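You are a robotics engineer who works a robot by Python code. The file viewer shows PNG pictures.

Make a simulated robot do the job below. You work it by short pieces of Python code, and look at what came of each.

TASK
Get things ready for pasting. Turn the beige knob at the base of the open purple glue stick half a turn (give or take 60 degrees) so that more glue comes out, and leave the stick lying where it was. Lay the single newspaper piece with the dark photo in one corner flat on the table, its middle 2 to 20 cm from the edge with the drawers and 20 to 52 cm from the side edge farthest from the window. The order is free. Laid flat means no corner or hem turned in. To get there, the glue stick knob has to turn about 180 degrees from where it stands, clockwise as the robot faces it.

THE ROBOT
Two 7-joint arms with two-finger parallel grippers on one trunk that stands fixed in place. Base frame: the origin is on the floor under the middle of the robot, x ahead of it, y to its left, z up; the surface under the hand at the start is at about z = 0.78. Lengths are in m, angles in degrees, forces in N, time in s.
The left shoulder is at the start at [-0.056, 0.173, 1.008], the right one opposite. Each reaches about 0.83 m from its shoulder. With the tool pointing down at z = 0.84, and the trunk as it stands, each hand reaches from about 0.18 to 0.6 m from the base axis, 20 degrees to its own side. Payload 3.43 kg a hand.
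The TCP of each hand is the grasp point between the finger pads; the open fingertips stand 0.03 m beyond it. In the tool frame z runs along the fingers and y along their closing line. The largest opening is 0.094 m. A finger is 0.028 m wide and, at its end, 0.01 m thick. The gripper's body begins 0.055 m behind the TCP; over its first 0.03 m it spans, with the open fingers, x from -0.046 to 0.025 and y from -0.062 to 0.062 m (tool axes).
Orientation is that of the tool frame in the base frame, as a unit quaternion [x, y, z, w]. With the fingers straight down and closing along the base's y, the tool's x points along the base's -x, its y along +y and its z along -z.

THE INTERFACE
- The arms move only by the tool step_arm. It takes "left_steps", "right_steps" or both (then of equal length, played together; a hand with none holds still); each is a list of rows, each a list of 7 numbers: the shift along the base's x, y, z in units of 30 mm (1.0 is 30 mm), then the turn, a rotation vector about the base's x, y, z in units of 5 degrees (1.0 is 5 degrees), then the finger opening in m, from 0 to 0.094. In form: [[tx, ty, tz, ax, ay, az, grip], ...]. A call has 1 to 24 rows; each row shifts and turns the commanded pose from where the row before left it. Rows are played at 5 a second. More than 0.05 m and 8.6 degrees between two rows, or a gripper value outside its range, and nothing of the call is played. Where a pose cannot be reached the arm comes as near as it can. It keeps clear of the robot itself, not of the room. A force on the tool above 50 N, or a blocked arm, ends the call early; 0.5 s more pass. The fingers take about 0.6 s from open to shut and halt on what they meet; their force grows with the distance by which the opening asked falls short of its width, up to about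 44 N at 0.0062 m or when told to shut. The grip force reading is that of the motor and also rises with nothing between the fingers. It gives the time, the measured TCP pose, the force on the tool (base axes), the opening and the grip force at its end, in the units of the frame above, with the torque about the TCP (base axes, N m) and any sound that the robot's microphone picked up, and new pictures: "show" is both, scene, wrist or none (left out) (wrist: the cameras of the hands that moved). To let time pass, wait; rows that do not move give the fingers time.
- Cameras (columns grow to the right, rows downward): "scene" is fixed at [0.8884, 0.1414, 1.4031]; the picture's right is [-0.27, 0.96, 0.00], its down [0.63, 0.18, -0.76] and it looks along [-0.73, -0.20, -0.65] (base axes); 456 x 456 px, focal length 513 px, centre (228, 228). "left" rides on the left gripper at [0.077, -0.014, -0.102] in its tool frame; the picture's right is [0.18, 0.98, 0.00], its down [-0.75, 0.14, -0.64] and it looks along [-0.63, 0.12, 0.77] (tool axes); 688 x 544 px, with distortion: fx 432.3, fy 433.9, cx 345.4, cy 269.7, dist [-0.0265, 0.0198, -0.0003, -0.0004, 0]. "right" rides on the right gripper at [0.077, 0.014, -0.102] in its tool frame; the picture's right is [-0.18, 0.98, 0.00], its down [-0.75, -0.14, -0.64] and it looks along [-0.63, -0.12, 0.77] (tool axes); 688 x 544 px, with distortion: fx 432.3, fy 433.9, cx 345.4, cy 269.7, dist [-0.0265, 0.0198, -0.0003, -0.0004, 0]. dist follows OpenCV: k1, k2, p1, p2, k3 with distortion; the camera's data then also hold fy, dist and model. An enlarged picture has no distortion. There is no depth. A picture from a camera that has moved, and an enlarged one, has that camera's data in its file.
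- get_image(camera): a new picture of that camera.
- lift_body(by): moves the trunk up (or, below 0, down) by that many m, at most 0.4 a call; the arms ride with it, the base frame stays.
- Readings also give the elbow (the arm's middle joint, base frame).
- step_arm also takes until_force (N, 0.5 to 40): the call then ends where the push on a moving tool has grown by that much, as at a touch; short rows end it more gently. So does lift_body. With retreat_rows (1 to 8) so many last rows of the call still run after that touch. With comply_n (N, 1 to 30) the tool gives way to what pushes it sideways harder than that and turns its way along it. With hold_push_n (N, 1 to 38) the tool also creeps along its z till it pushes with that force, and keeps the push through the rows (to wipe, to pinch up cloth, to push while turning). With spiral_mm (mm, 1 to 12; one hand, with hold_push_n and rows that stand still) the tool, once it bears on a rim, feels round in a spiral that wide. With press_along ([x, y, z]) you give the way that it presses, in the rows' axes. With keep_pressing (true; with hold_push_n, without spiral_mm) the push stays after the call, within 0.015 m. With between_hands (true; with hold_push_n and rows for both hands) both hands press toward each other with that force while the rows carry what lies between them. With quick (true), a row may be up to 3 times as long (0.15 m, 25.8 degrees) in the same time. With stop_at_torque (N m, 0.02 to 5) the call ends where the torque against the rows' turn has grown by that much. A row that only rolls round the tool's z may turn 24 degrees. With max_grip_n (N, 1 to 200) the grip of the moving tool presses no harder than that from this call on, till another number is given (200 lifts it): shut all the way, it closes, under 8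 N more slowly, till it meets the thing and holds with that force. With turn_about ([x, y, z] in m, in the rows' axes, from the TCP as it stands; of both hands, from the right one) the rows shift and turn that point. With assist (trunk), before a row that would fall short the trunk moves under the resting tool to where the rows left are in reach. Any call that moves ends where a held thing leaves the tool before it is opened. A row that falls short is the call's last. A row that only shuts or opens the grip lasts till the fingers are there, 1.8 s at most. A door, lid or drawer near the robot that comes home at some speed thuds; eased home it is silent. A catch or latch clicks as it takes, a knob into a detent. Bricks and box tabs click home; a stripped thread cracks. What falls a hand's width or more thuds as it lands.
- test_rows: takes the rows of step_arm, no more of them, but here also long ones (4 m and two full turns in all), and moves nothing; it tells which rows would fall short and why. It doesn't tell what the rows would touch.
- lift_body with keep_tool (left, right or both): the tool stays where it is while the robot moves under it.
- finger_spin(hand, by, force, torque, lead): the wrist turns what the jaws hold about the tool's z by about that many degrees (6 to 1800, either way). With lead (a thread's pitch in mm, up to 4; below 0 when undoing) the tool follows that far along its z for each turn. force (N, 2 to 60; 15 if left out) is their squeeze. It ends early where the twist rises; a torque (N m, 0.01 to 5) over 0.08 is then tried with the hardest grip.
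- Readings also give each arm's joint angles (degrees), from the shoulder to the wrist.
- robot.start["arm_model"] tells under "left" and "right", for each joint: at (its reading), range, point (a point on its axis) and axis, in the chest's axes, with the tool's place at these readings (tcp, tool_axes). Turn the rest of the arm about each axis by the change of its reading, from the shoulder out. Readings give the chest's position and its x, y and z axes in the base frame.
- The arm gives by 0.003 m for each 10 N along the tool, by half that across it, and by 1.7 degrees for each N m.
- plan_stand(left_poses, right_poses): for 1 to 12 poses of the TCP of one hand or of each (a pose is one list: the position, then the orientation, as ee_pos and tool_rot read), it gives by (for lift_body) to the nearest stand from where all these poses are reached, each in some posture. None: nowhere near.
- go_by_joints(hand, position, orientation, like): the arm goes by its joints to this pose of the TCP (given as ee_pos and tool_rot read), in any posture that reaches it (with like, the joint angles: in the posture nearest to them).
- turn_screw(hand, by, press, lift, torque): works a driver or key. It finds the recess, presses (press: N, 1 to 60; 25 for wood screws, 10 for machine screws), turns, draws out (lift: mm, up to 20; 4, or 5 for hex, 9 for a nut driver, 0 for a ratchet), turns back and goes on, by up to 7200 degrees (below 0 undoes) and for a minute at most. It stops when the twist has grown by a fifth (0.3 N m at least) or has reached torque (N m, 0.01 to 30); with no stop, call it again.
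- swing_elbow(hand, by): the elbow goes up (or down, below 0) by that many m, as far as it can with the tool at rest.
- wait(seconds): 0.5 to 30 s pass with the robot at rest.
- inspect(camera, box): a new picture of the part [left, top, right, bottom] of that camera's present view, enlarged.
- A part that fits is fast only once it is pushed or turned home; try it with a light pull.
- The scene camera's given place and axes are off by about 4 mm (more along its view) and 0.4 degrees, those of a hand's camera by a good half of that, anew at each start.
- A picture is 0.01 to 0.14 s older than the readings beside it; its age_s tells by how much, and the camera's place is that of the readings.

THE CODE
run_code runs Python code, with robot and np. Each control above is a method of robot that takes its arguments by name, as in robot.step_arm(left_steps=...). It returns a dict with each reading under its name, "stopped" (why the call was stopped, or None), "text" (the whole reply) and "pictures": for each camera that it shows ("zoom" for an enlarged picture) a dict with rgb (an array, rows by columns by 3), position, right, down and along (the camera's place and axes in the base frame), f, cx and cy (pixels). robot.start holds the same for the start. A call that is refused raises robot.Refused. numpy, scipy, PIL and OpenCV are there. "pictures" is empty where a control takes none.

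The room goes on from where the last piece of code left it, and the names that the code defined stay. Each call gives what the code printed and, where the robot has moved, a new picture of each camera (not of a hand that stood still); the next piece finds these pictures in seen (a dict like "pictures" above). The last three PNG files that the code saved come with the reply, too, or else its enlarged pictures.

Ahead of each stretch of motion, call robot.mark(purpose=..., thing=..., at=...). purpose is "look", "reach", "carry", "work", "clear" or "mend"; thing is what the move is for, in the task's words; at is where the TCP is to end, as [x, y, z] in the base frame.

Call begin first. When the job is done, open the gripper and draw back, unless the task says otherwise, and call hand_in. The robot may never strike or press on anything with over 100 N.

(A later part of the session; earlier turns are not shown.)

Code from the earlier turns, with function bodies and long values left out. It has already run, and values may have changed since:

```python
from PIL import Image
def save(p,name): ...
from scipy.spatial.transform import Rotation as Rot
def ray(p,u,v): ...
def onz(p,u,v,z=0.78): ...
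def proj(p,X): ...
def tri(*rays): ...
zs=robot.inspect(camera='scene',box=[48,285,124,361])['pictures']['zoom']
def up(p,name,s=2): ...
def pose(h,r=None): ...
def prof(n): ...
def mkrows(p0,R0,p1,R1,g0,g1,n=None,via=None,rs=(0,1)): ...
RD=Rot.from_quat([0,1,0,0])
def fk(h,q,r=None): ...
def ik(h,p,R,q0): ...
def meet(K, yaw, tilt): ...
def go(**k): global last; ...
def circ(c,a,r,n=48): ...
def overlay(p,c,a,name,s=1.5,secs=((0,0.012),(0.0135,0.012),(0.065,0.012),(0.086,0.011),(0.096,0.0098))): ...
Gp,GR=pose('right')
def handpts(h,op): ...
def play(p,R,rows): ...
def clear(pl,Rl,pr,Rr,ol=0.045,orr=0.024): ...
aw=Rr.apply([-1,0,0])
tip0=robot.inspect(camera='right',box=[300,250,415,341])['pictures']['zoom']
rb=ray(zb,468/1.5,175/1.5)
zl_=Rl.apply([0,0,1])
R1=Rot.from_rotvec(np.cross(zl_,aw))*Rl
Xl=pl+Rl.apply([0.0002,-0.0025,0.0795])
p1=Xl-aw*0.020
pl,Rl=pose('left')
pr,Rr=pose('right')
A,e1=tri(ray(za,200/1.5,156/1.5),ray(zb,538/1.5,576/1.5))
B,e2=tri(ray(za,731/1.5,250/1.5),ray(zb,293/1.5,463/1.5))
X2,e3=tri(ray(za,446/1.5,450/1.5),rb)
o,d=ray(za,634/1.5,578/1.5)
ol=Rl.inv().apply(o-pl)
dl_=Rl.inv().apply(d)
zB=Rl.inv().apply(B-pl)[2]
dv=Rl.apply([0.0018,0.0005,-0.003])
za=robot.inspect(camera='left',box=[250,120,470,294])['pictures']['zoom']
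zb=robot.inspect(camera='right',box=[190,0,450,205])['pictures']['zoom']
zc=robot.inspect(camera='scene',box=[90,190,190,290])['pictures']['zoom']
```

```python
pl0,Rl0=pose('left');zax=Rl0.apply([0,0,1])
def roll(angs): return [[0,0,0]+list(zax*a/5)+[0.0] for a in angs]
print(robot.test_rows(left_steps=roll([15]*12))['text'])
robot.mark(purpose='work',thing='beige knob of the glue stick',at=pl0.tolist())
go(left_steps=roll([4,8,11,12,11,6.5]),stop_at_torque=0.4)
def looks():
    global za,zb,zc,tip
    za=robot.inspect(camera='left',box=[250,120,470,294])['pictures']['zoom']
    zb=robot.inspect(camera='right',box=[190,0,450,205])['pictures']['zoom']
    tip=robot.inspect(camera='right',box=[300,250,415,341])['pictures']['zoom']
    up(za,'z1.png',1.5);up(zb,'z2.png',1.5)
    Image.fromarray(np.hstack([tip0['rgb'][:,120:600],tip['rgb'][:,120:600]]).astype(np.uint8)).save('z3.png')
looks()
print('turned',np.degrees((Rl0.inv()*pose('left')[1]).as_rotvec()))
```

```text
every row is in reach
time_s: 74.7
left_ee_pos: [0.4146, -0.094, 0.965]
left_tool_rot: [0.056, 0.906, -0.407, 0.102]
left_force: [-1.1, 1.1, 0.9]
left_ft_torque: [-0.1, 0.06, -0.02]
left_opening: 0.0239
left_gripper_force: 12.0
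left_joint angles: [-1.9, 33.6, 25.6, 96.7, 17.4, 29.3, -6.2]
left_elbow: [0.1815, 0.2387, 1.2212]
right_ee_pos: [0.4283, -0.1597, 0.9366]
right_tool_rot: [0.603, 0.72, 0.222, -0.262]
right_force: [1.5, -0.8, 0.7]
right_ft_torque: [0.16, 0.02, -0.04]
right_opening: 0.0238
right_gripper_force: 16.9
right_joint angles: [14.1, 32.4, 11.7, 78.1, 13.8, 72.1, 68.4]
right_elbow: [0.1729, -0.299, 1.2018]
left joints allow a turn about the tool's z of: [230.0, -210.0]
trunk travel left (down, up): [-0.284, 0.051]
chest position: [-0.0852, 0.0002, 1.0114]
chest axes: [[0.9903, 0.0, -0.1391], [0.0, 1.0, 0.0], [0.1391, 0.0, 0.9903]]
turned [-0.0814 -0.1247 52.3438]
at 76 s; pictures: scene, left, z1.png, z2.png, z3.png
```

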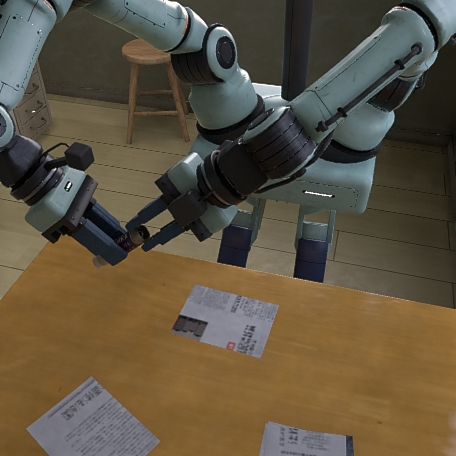

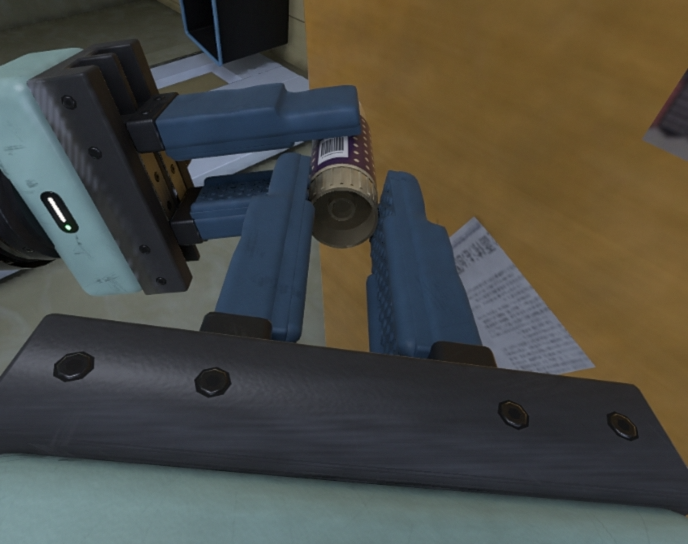

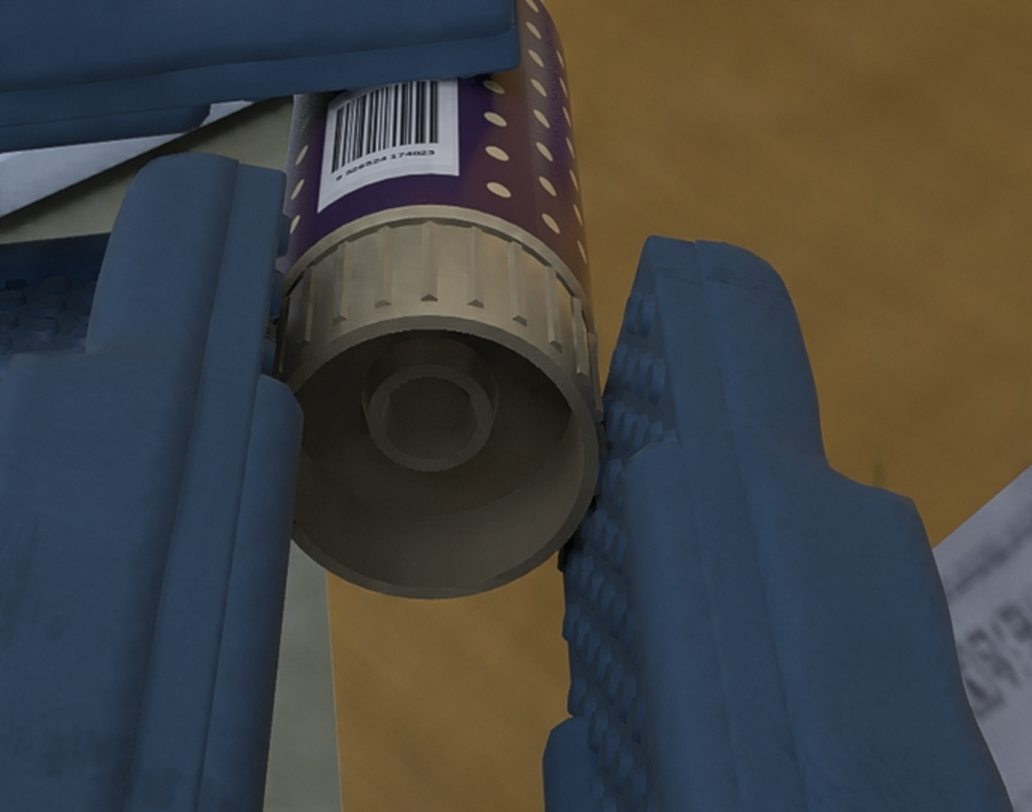

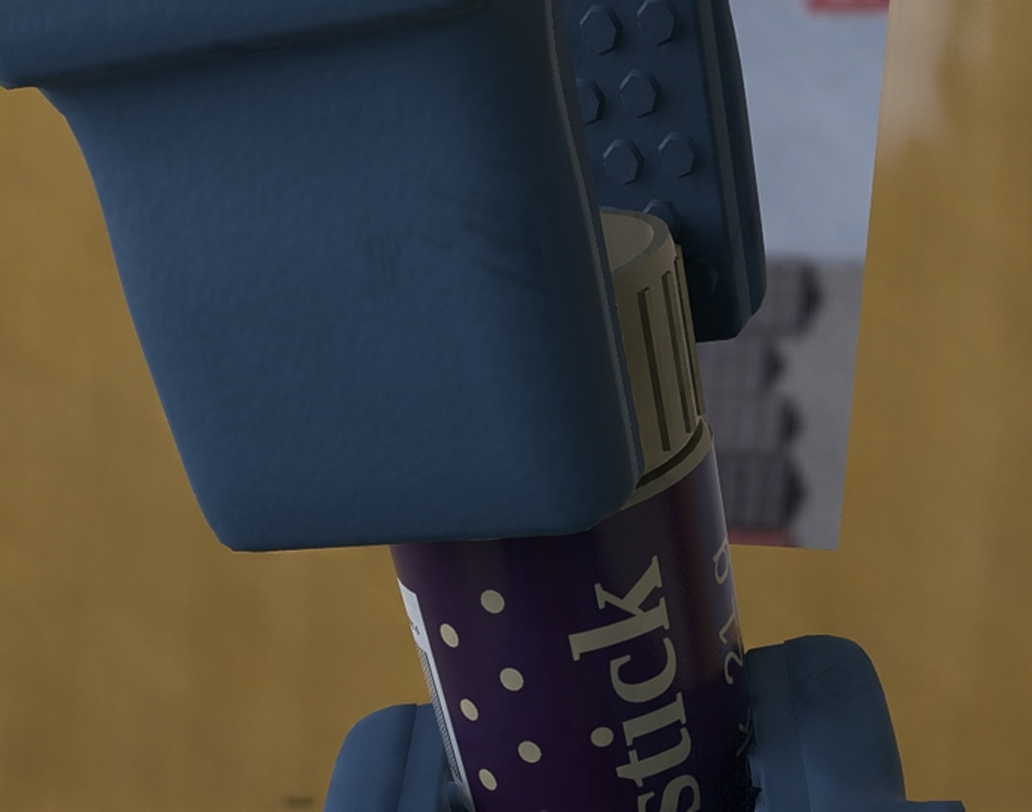

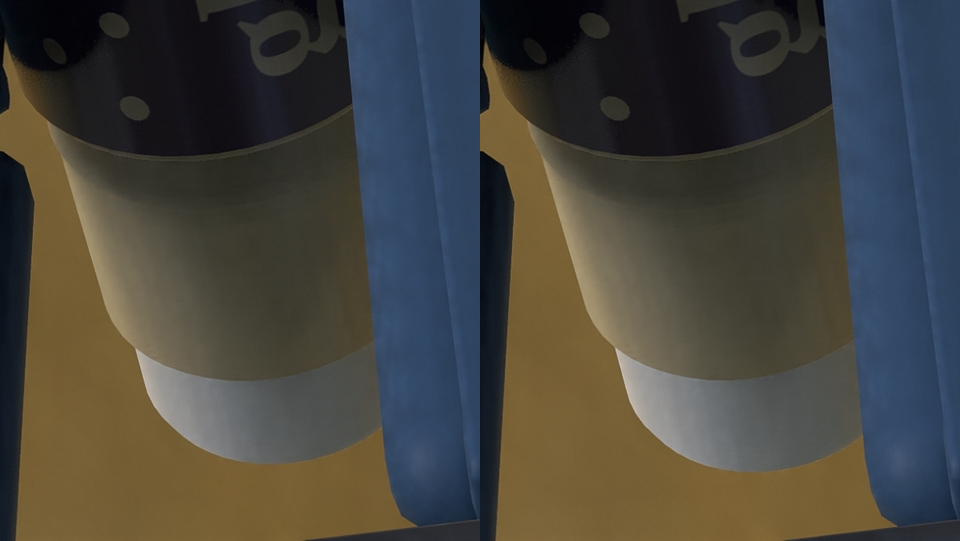

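```python
go(left_steps=roll([5,10,14,15,15,15,15,14,12,8,5]),stop_at_torque=0.4)
looks()
print('turned',np.degrees((Rl0.inv()*pose('left')[1]).as_rotvec()))
```

```text
time_s: 82.1
left_ee_pos: [0.4173, -0.0936, 0.9655]
left_tool_rot: [0.839, 0.345, -0.086, 0.411]
left_force: [1.8, 2.0, 0.2]
left_ft_torque: [0.14, -0.05, 0.08]
left_opening: 0.0239
left_gripper_force: 11.6
left_joint angles: [16.8, 43.7, 55.2, 96.5, -25.1, 30.6, -101.3]
left_elbow: [0.205, 0.2874, 1.1688]
right_ee_pos: [0.427, -0.1611, 0.9373]
right_tool_rot: [0.602, 0.72, 0.223, -0.263]
right_force: [-0.3, -1.2, 2.2]
right_ft_torque: [0.18, 0.02, 0.04]
right_opening: 0.0238
right_gripper_force: 16.9
right_joint angles: [14.2, 32.4, 11.7, 78.1, 13.8, 72.3, 68.3]
right_elbow: [0.1729, -0.299, 1.2018]
left joints allow a turn about the tool's z of: [100.0, -340.0]
trunk travel left (down, up): [-0.284, 0.051]
chest position: [-0.0852, 0.0002, 1.0114]
chest axes: [[0.9903, 0.0, -0.1391], [0.0, 1.0, 0.0], [0.1391, 0.0, 0.9903]]
turned [   0.1721    0.0502 -179.4346]
at 83 s; pictures: scene, left, z1.png, z2.png, z3.png
```

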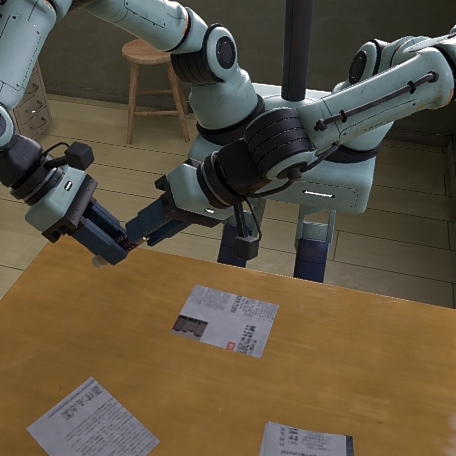

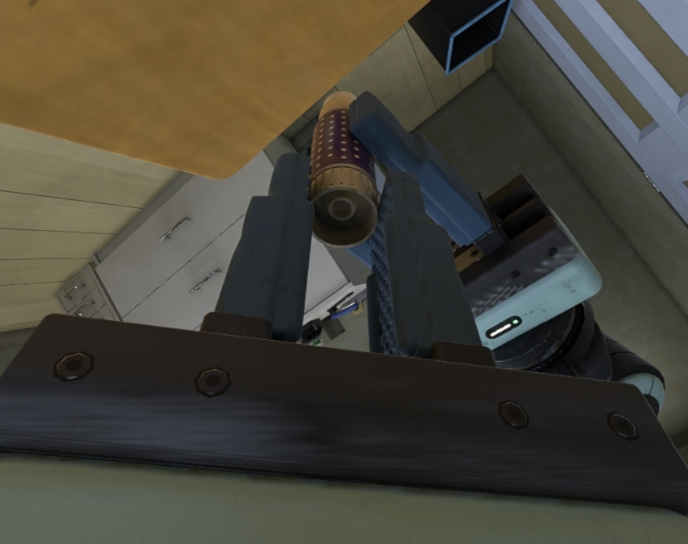

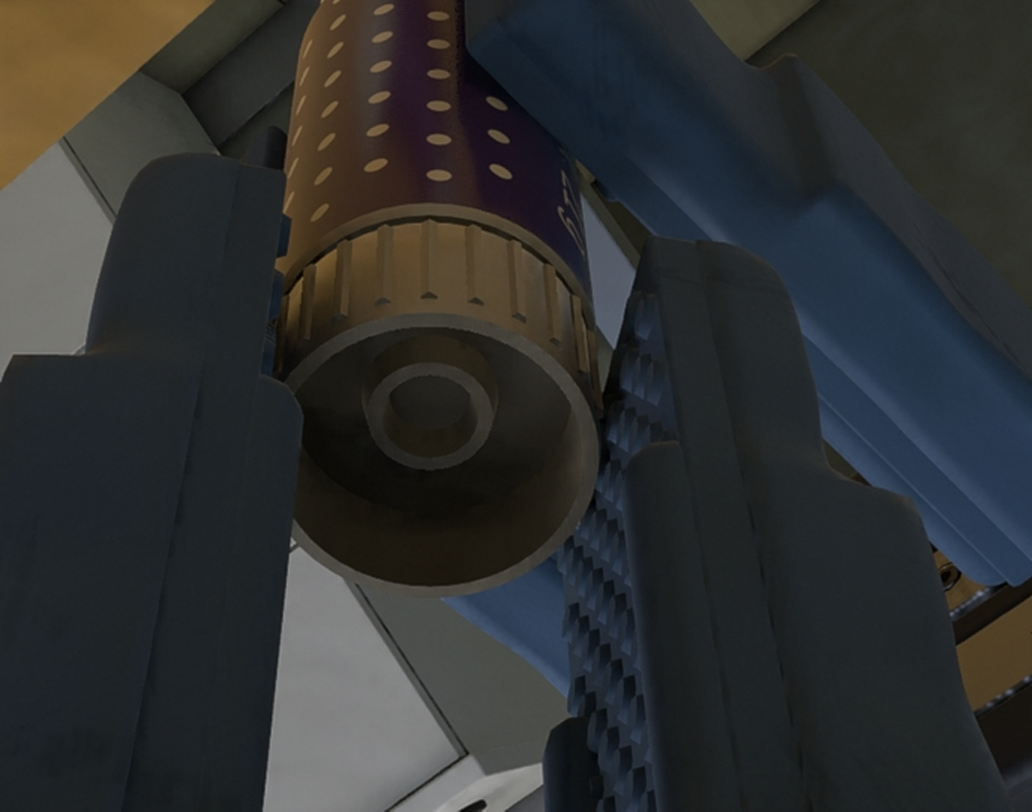

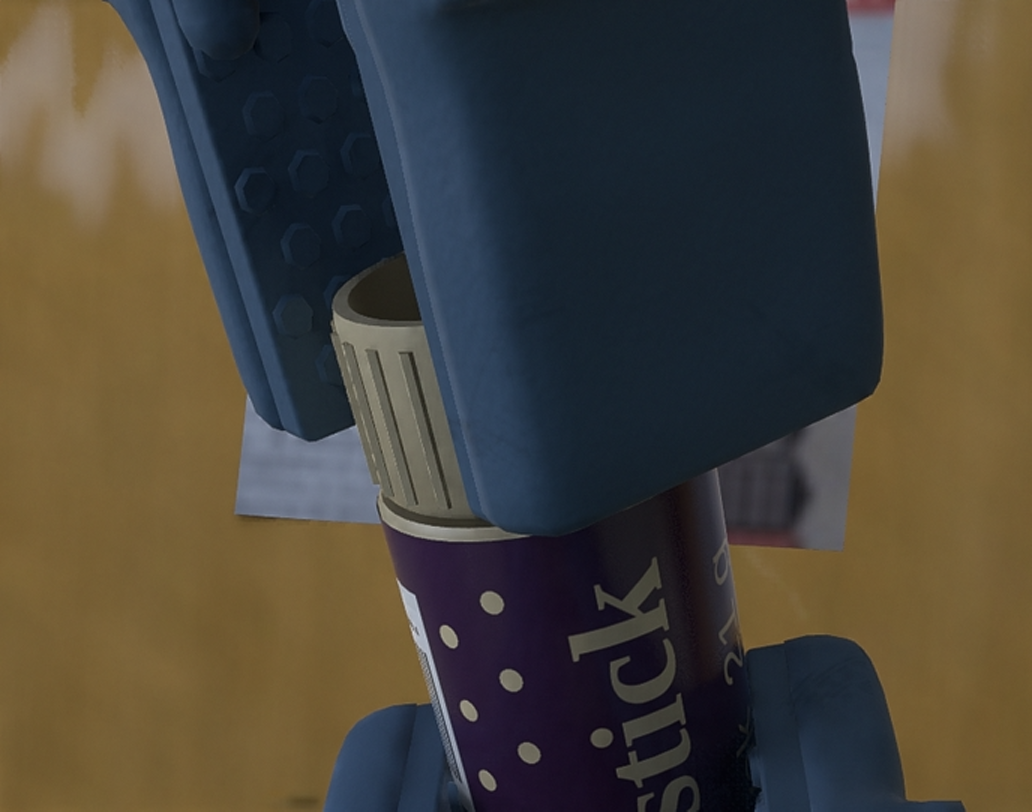

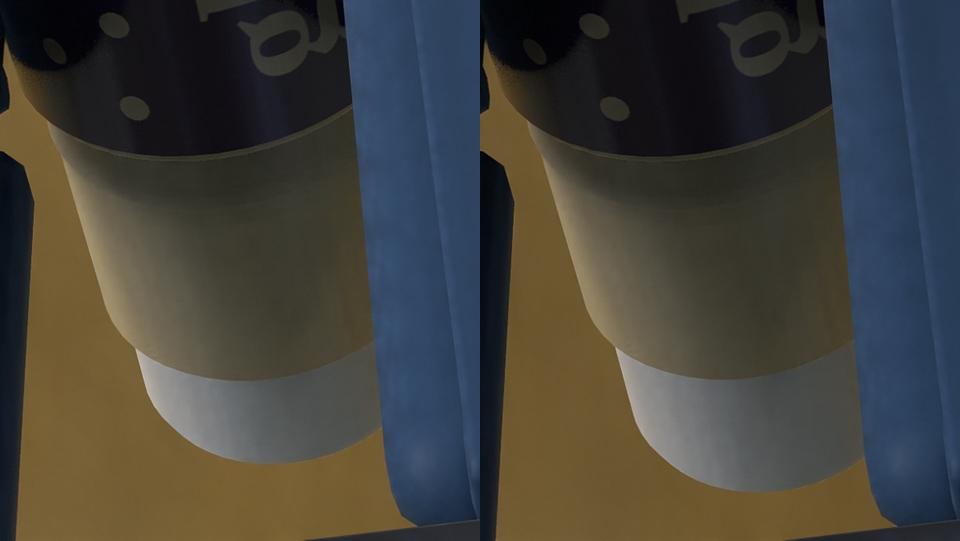

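```python
pl,Rl=pose('left')
pB=pl-zax*0.10+np.array([0,0.07,0])
rows=[[0,0,0,0,0,0,0.04]]+mkrows(pl,Rl,pB,Rl,0.04,0.094,n=7,via=[pl-zax*0.08])
print(robot.test_rows(left_steps=rows)['text'])
robot.mark(purpose='clear',thing='beige knob of the glue stick',at=pB.tolist())
r=go(left_steps=rows)
assert not r['stopped']
p,R=pose('right')
T=np.array([Gp[0]-0.0005,-0.1997,Gp[2]+0.006])
rows=mkrows(p,R,T,GR,0,0,via=[T+[0,0,0.08]],rs=(0,0.9))
t=robot.test_rows(right_steps=rows);print(len(rows),t['text'])
print('tip z',[round(float((q[0]+q[1].apply([-0.051,0,0.033]))[2]),3) for q in play(p,R,rows)])
assert 'every row' in t['text'] and min(clear(*pose('left'),*q,ol=0.094) for q in play(p,R,rows))>0.025
robot.mark(purpose='carry',thing='purple glue stick',at=[float(T[0]),float(T[1]),float(Gp[2])])
go(right_steps=rows);
```

```text
every row is in reach
time_s: 89.4
left_ee_pos: [0.4044, 0.0494, 1.0315]
left_tool_rot: [0.838, 0.346, -0.085, 0.414]
left_force: [-0.2, 0.0, 0.7]
left_ft_torque: [-0.01, -0.03, -0.02]
left_opening: 0.094
left_gripper_force: 0.1
left_joint angles: [46.9, 34.5, 76.0, 98.9, -14.0, 46.9, -115.5]
left_elbow: [0.1256, 0.3725, 1.1902]
right_ee_pos: [0.4273, -0.1574, 0.9365]
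right_tool_rot: [0.602, 0.721, 0.22, -0.262]
right_force: [0.0, 0.4, -0.5]
right_ft_torque: [0.02, 0.02, -0.03]
right_opening: 0.0238
right_gripper_force: 16.7
right_joint angles: [14.0, 32.4, 11.6, 78.3, 13.6, 72.0, 68.5]
right_elbow: [0.1729, -0.299, 1.2018]
left joints allow a turn about the tool's z of: [90.0, -320.0]
trunk travel left (down, up): [-0.284, 0.051]
chest position: [-0.0852, 0.0002, 1.0114]
chest axes: [[0.9903, 0.0, -0.1391], [0.0, 1.0, 0.0], [0.1391, 0.0, 0.9903]]
18 every row is in reach
tip z [0.878, 0.876, 0.874, 0.87, 0.866, 0.861, 0.855, 0.849, 0.842, 0.835, 0.827, 0.82, 0.812, 0.805, 0.798, 0.792, 0.788, 0.786]
time_s: 93.8
left_ee_pos: [0.4045, 0.0491, 1.0316]
left_tool_rot: [0.838, 0.346, -0.085, 0.412]
left_force: [0.1, 0.0, 0.0]
left_ft_torque: [0.03, 0.0, -0.01]
left_opening: 0.094
left_gripper_force: 0.1
left_joint angles: [46.8, 34.5, 75.9, 98.9, -14.0, 47.0, -115.4]
left_elbow: [0.1256, 0.3725, 1.1902]
right_ee_pos: [0.47, -0.2011, 0.8197]
right_tool_rot: [0.002, 1.0, -0.002, -0.001]
right_force: [-0.2, 0.7, 0.0]
right_ft_torque: [0.0, 0.0, 0.01]
right_opening: 0.0238
right_gripper_force: 16.6
right_joint angles: [4.2, 42.8, 8.0, 78.0, -31.7, 55.8, 17.4]
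right_elbow: [0.2159, -0.2595, 1.1692]
right joints allow a turn about the tool's z of: [210.0, -200.0]
trunk travel left (down, up): [-0.284, 0.051]
chest position: [-0.0852, 0.0002, 1.0114]
chest axes: [[0.9903, 0.0, -0.1391], [0.0, 1.0, 0.0], [0.1391, 0.0, 0.9903]]
at 94 s; pictures: scene, right, left
```

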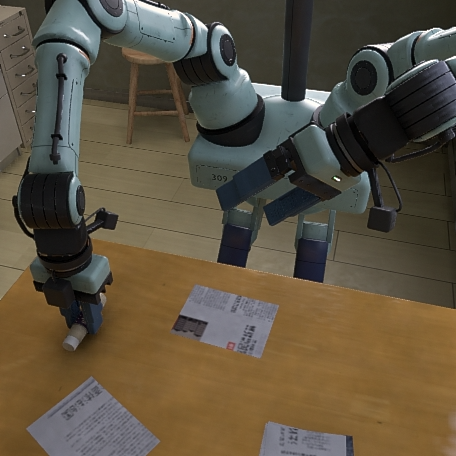

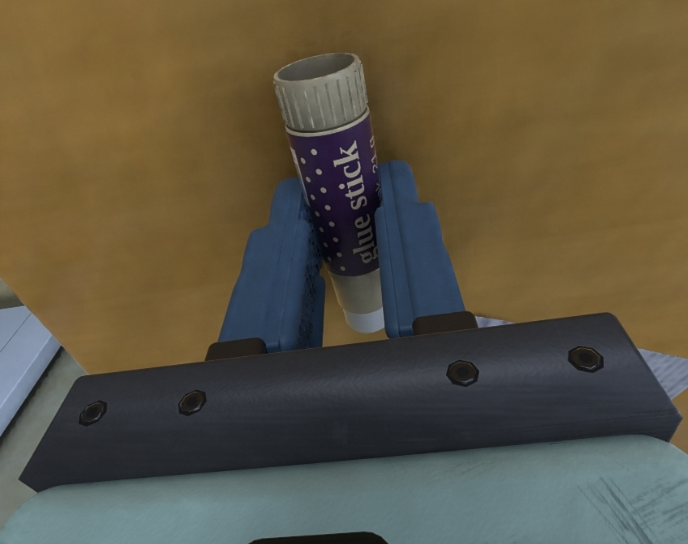

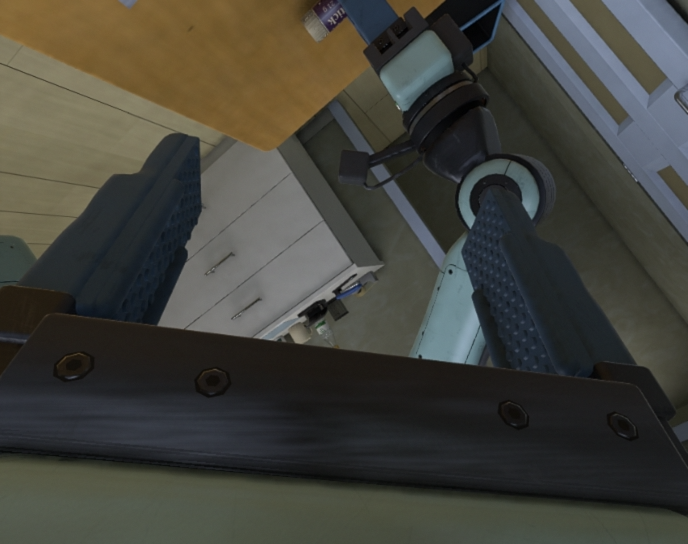

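```python
r=go(right_steps=[[0,0.0003/0.03,-0.002/0.03,0,0,0,0.0]]*5,until_force=2.5)
if r['stopped'] and r['right_ee_pos'][2]<Gp[2]+0.002:
    robot.mark(purpose='clear',thing='purple glue stick',at=list(map(float,r['right_ee_pos'])))
    go(right_steps=[[0,0,0,0,0,0,g] for g in (0.028,0.036,0.046)])
```

```text
time_s: 99.3
left_ee_pos: [0.4044, 0.0491, 1.0316]
left_tool_rot: [0.838, 0.346, -0.085, 0.412]
left_force: [0.1, -0.9, 0.2]
left_ft_torque: [0.02, 0.0, 0.04]
left_opening: 0.094
left_gripper_force: 0.0
left_joint angles: [46.8, 34.5, 75.9, 98.9, -14.0, 47.0, -115.4]
left_elbow: [0.1256, 0.3725, 1.1902]
right_ee_pos: [0.4705, -0.2, 0.8144]
right_tool_rot: [0.002, 1.0, -0.002, -0.001]
right_force: [0.9, 0.4, 0.6]
right_ft_torque: [0.01, 0.05, -0.01]
right_opening: 0.0238
right_gripper_force: 16.4
right_joint angles: [4.3, 43.4, 7.8, 78.0, -31.8, 55.2, 17.5]
right_elbow: [0.2135, -0.2591, 1.161]
right joints allow a turn about the tool's z of: [210.0, -200.0]
trunk travel left (down, up): [-0.285, 0.051]
chest position: [-0.0853, 0.0002, 1.0114]
chest axes: [[0.9903, 0.0, -0.139], [0.0, 1.0, 0.0], [0.139, 0.0, 0.9903]]
stopped in row 5 (right hand): the force on the tool changed by as much as was asked; the commanded pose now lies on the row's line, as far along as the tool got
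time_s: 100.9
left_ee_pos: [0.4045, 0.0491, 1.0316]
left_tool_rot: [0.838, 0.346, -0.085, 0.412]
left_force: [-0.7, 0.2, 0.9]
left_mean force: [-0.05, -0.01, -0.07]
left_ft_torque: [-0.01, -0.05, 0.03]
left_opening: 0.094
left_gripper_force: 0.1
left_joint angles: [46.8, 34.5, 75.9, 98.9, -14.0, 47.0, -115.4]
left_elbow: [0.1256, 0.3725, 1.1902]
right_ee_pos: [0.4704, -0.2, 0.8143]
right_tool_rot: [0.002, 1.0, -0.002, -0.001]
right_force: [-0.1, -0.2, -0.4]
right_mean force: [0.02, 0.1, 0.09]
right_ft_torque: [-0.01, 0.0, 0.01]
right_opening: 0.0458
right_gripper_force: 0.1
right_joint angles: [4.3, 43.4, 7.8, 78.0, -31.8, 55.2, 17.5]
right_elbow: [0.2135, -0.2591, 1.161]
right joints allow a turn about the tool's z of: [210.0, -200.0]
trunk travel left (down, up): [-0.285, 0.051]
chest position: [-0.0852, 0.0002, 1.0114]
chest axes: [[0.9903, 0.0, -0.139], [0.0, 1.0, 0.0], [0.139, 0.0, 0.9903]]
at 101 s; pictures: scene, right
```

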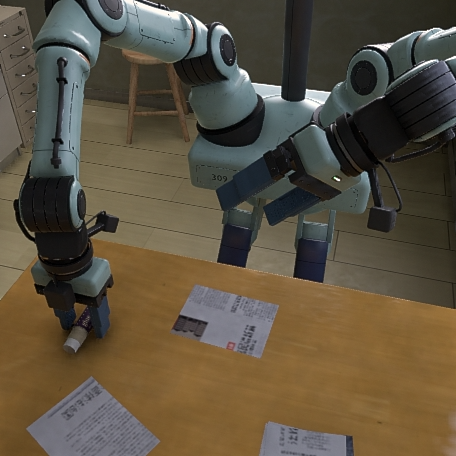

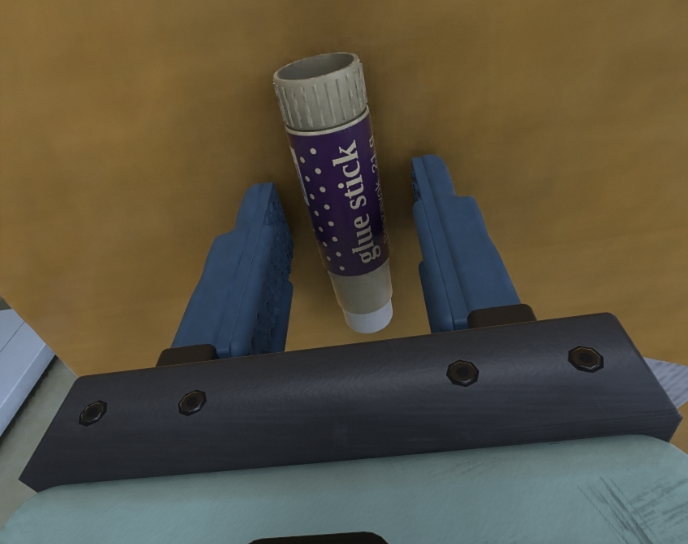

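```python
p,R=pose('right')
T=np.array([0.26,-0.25,0.97])
rows=mkrows(p,R,T,RD,0.046,0.094,via=[p+[0,0,0.13]])
t=robot.test_rows(right_steps=rows);print(len(rows),t['text'])
assert 'every row' in t['text']
robot.mark(purpose='clear',thing='purple glue stick',at=T.tolist())
go(right_steps=rows)
zs2=robot.inspect(camera='scene',box=[48,285,124,361])['pictures']['zoom']
Image.fromarray(np.hstack([zs['rgb'],zs2['rgb']]).astype(np.uint8)).save('z1.png')
zp=robot.inspect(camera='scene',box=[160,255,290,385])['pictures']['zoom'];up(zp,'z2.png',2)
```

```text
11 every row is in reach
time_s: 107.7
left_ee_pos: [0.4043, 0.0491, 1.0316]
left_tool_rot: [0.838, 0.346, -0.086, 0.413]
left_force: [0.0, 0.6, 0.4]
left_ft_torque: [0.0, -0.02, 0.01]
left_opening: 0.094
left_gripper_force: 0.0
left_joint angles: [46.8, 34.6, 76.0, 98.9, -14.0, 47.0, -115.4]
left_elbow: [0.1256, 0.3725, 1.1902]
right_ee_pos: [0.2598, -0.25, 0.9689]
right_tool_rot: [0.002, 1.0, 0.002, 0.002]
right_force: [0.0, 0.3, -0.3]
right_ft_torque: [0.01, -0.01, -0.02]
right_opening: 0.0933
right_gripper_force: 0.2
right_joint angles: [8.1, -5.0, 7.4, 121.8, -22.9, 56.5, 9.7]
right_elbow: [-0.0033, -0.2822, 1.3106]
right joints allow a turn about the tool's z of: [160.0, -180.0]
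trunk travel left (down, up): [-0.285, 0.051]
chest position: [-0.0853, 0.0002, 1.0114]
chest axes: [[0.9903, 0.0, -0.1389], [0.0, 1.0, 0.0], [0.1389, 0.0, 0.9903]]
at 109 s; pictures: scene, right, z1.png, z2.png
```

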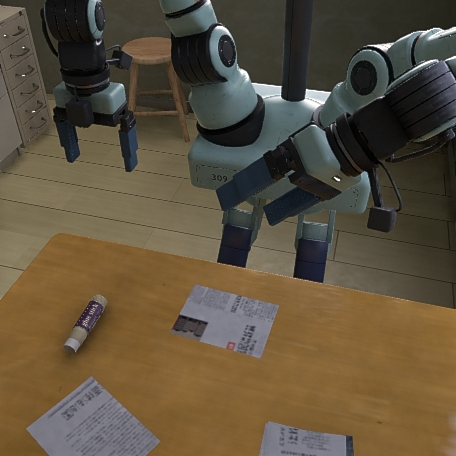

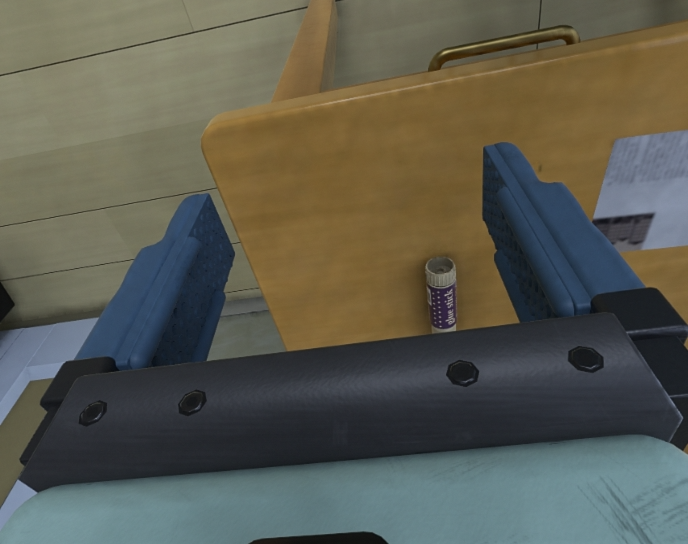

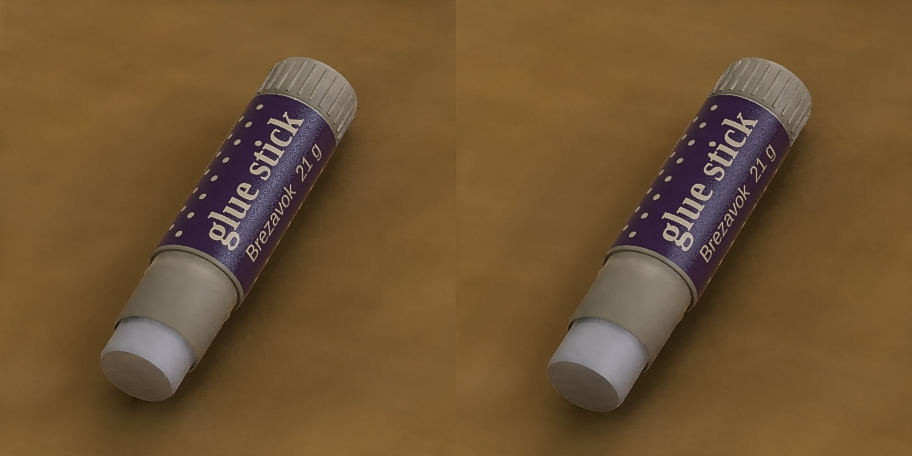

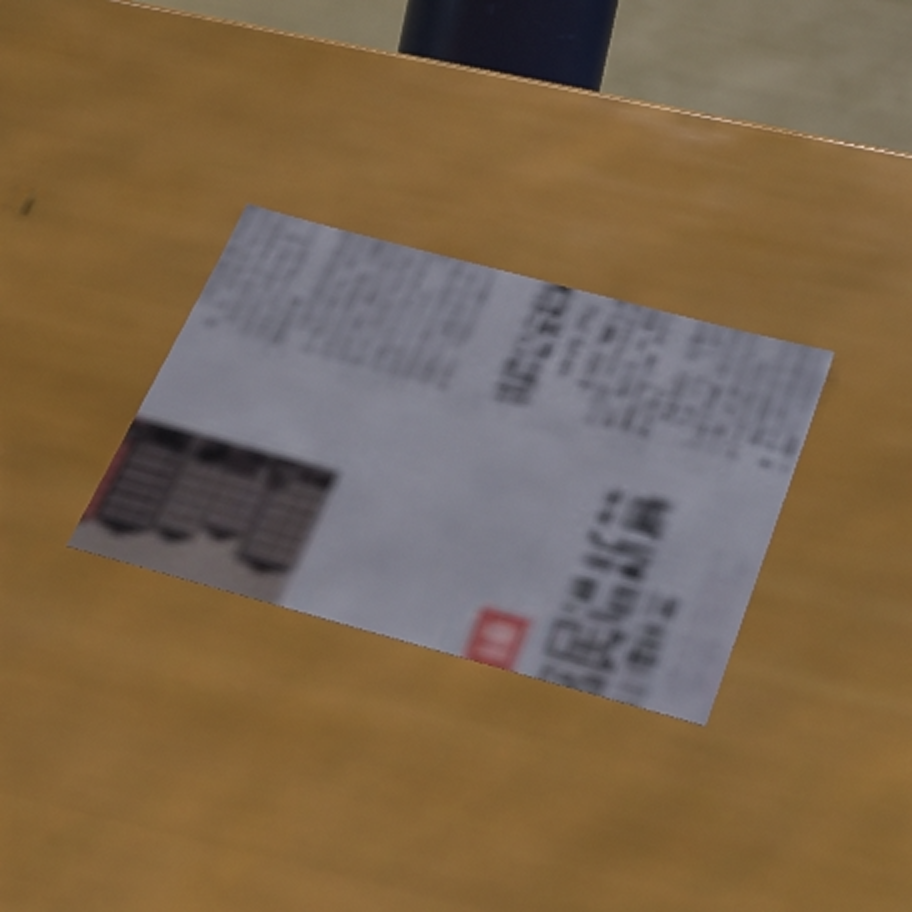

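```python
C=np.array([onz(zp,u/2,v/2) for u,v in [(249,204),(833,352),(706,725),(67,545)]]);m=C.mean(0)
e=onz(zp,620/2,98/2)
print(C,m,'from drawer edge',m[0]-e[0],'from right edge',m[1]+0.360,'from left edge',0.45-m[1])
print('sides',[round(float(np.linalg.norm(C[i]-C[(i+1)%4])),4) for i in range(4)])
print('glue tip moved',onz(zs2,583-456,386,0.792)-onz(zs,136,376,0.792),'body moved',onz(zs2,633-456,234,0.803)-onz(zs,178.5,233.5,0.803))
```

```text
[[ 0.3427 -0.0677  0.78  ]
 [ 0.3503  0.0738  0.78  ]
 [ 0.4554  0.0685  0.78  ]
 [ 0.4479 -0.0738  0.78  ]] [0.3991 0.0002 0.78  ] from drawer edge 0.1139983820984034 from right edge 0.3602068404774997 from left edge 0.4497931595225003
sides [0.1417, 0.1053, 0.1425, 0.1053]
glue tip moved [ 0.0032 -0.0006  0.    ] body moved [ 0.0002 -0.0003  0.    ]
at 109 s; pictures: none, as the robot has not moved
```

Request:
hand_in()

```text
Handed in.
```

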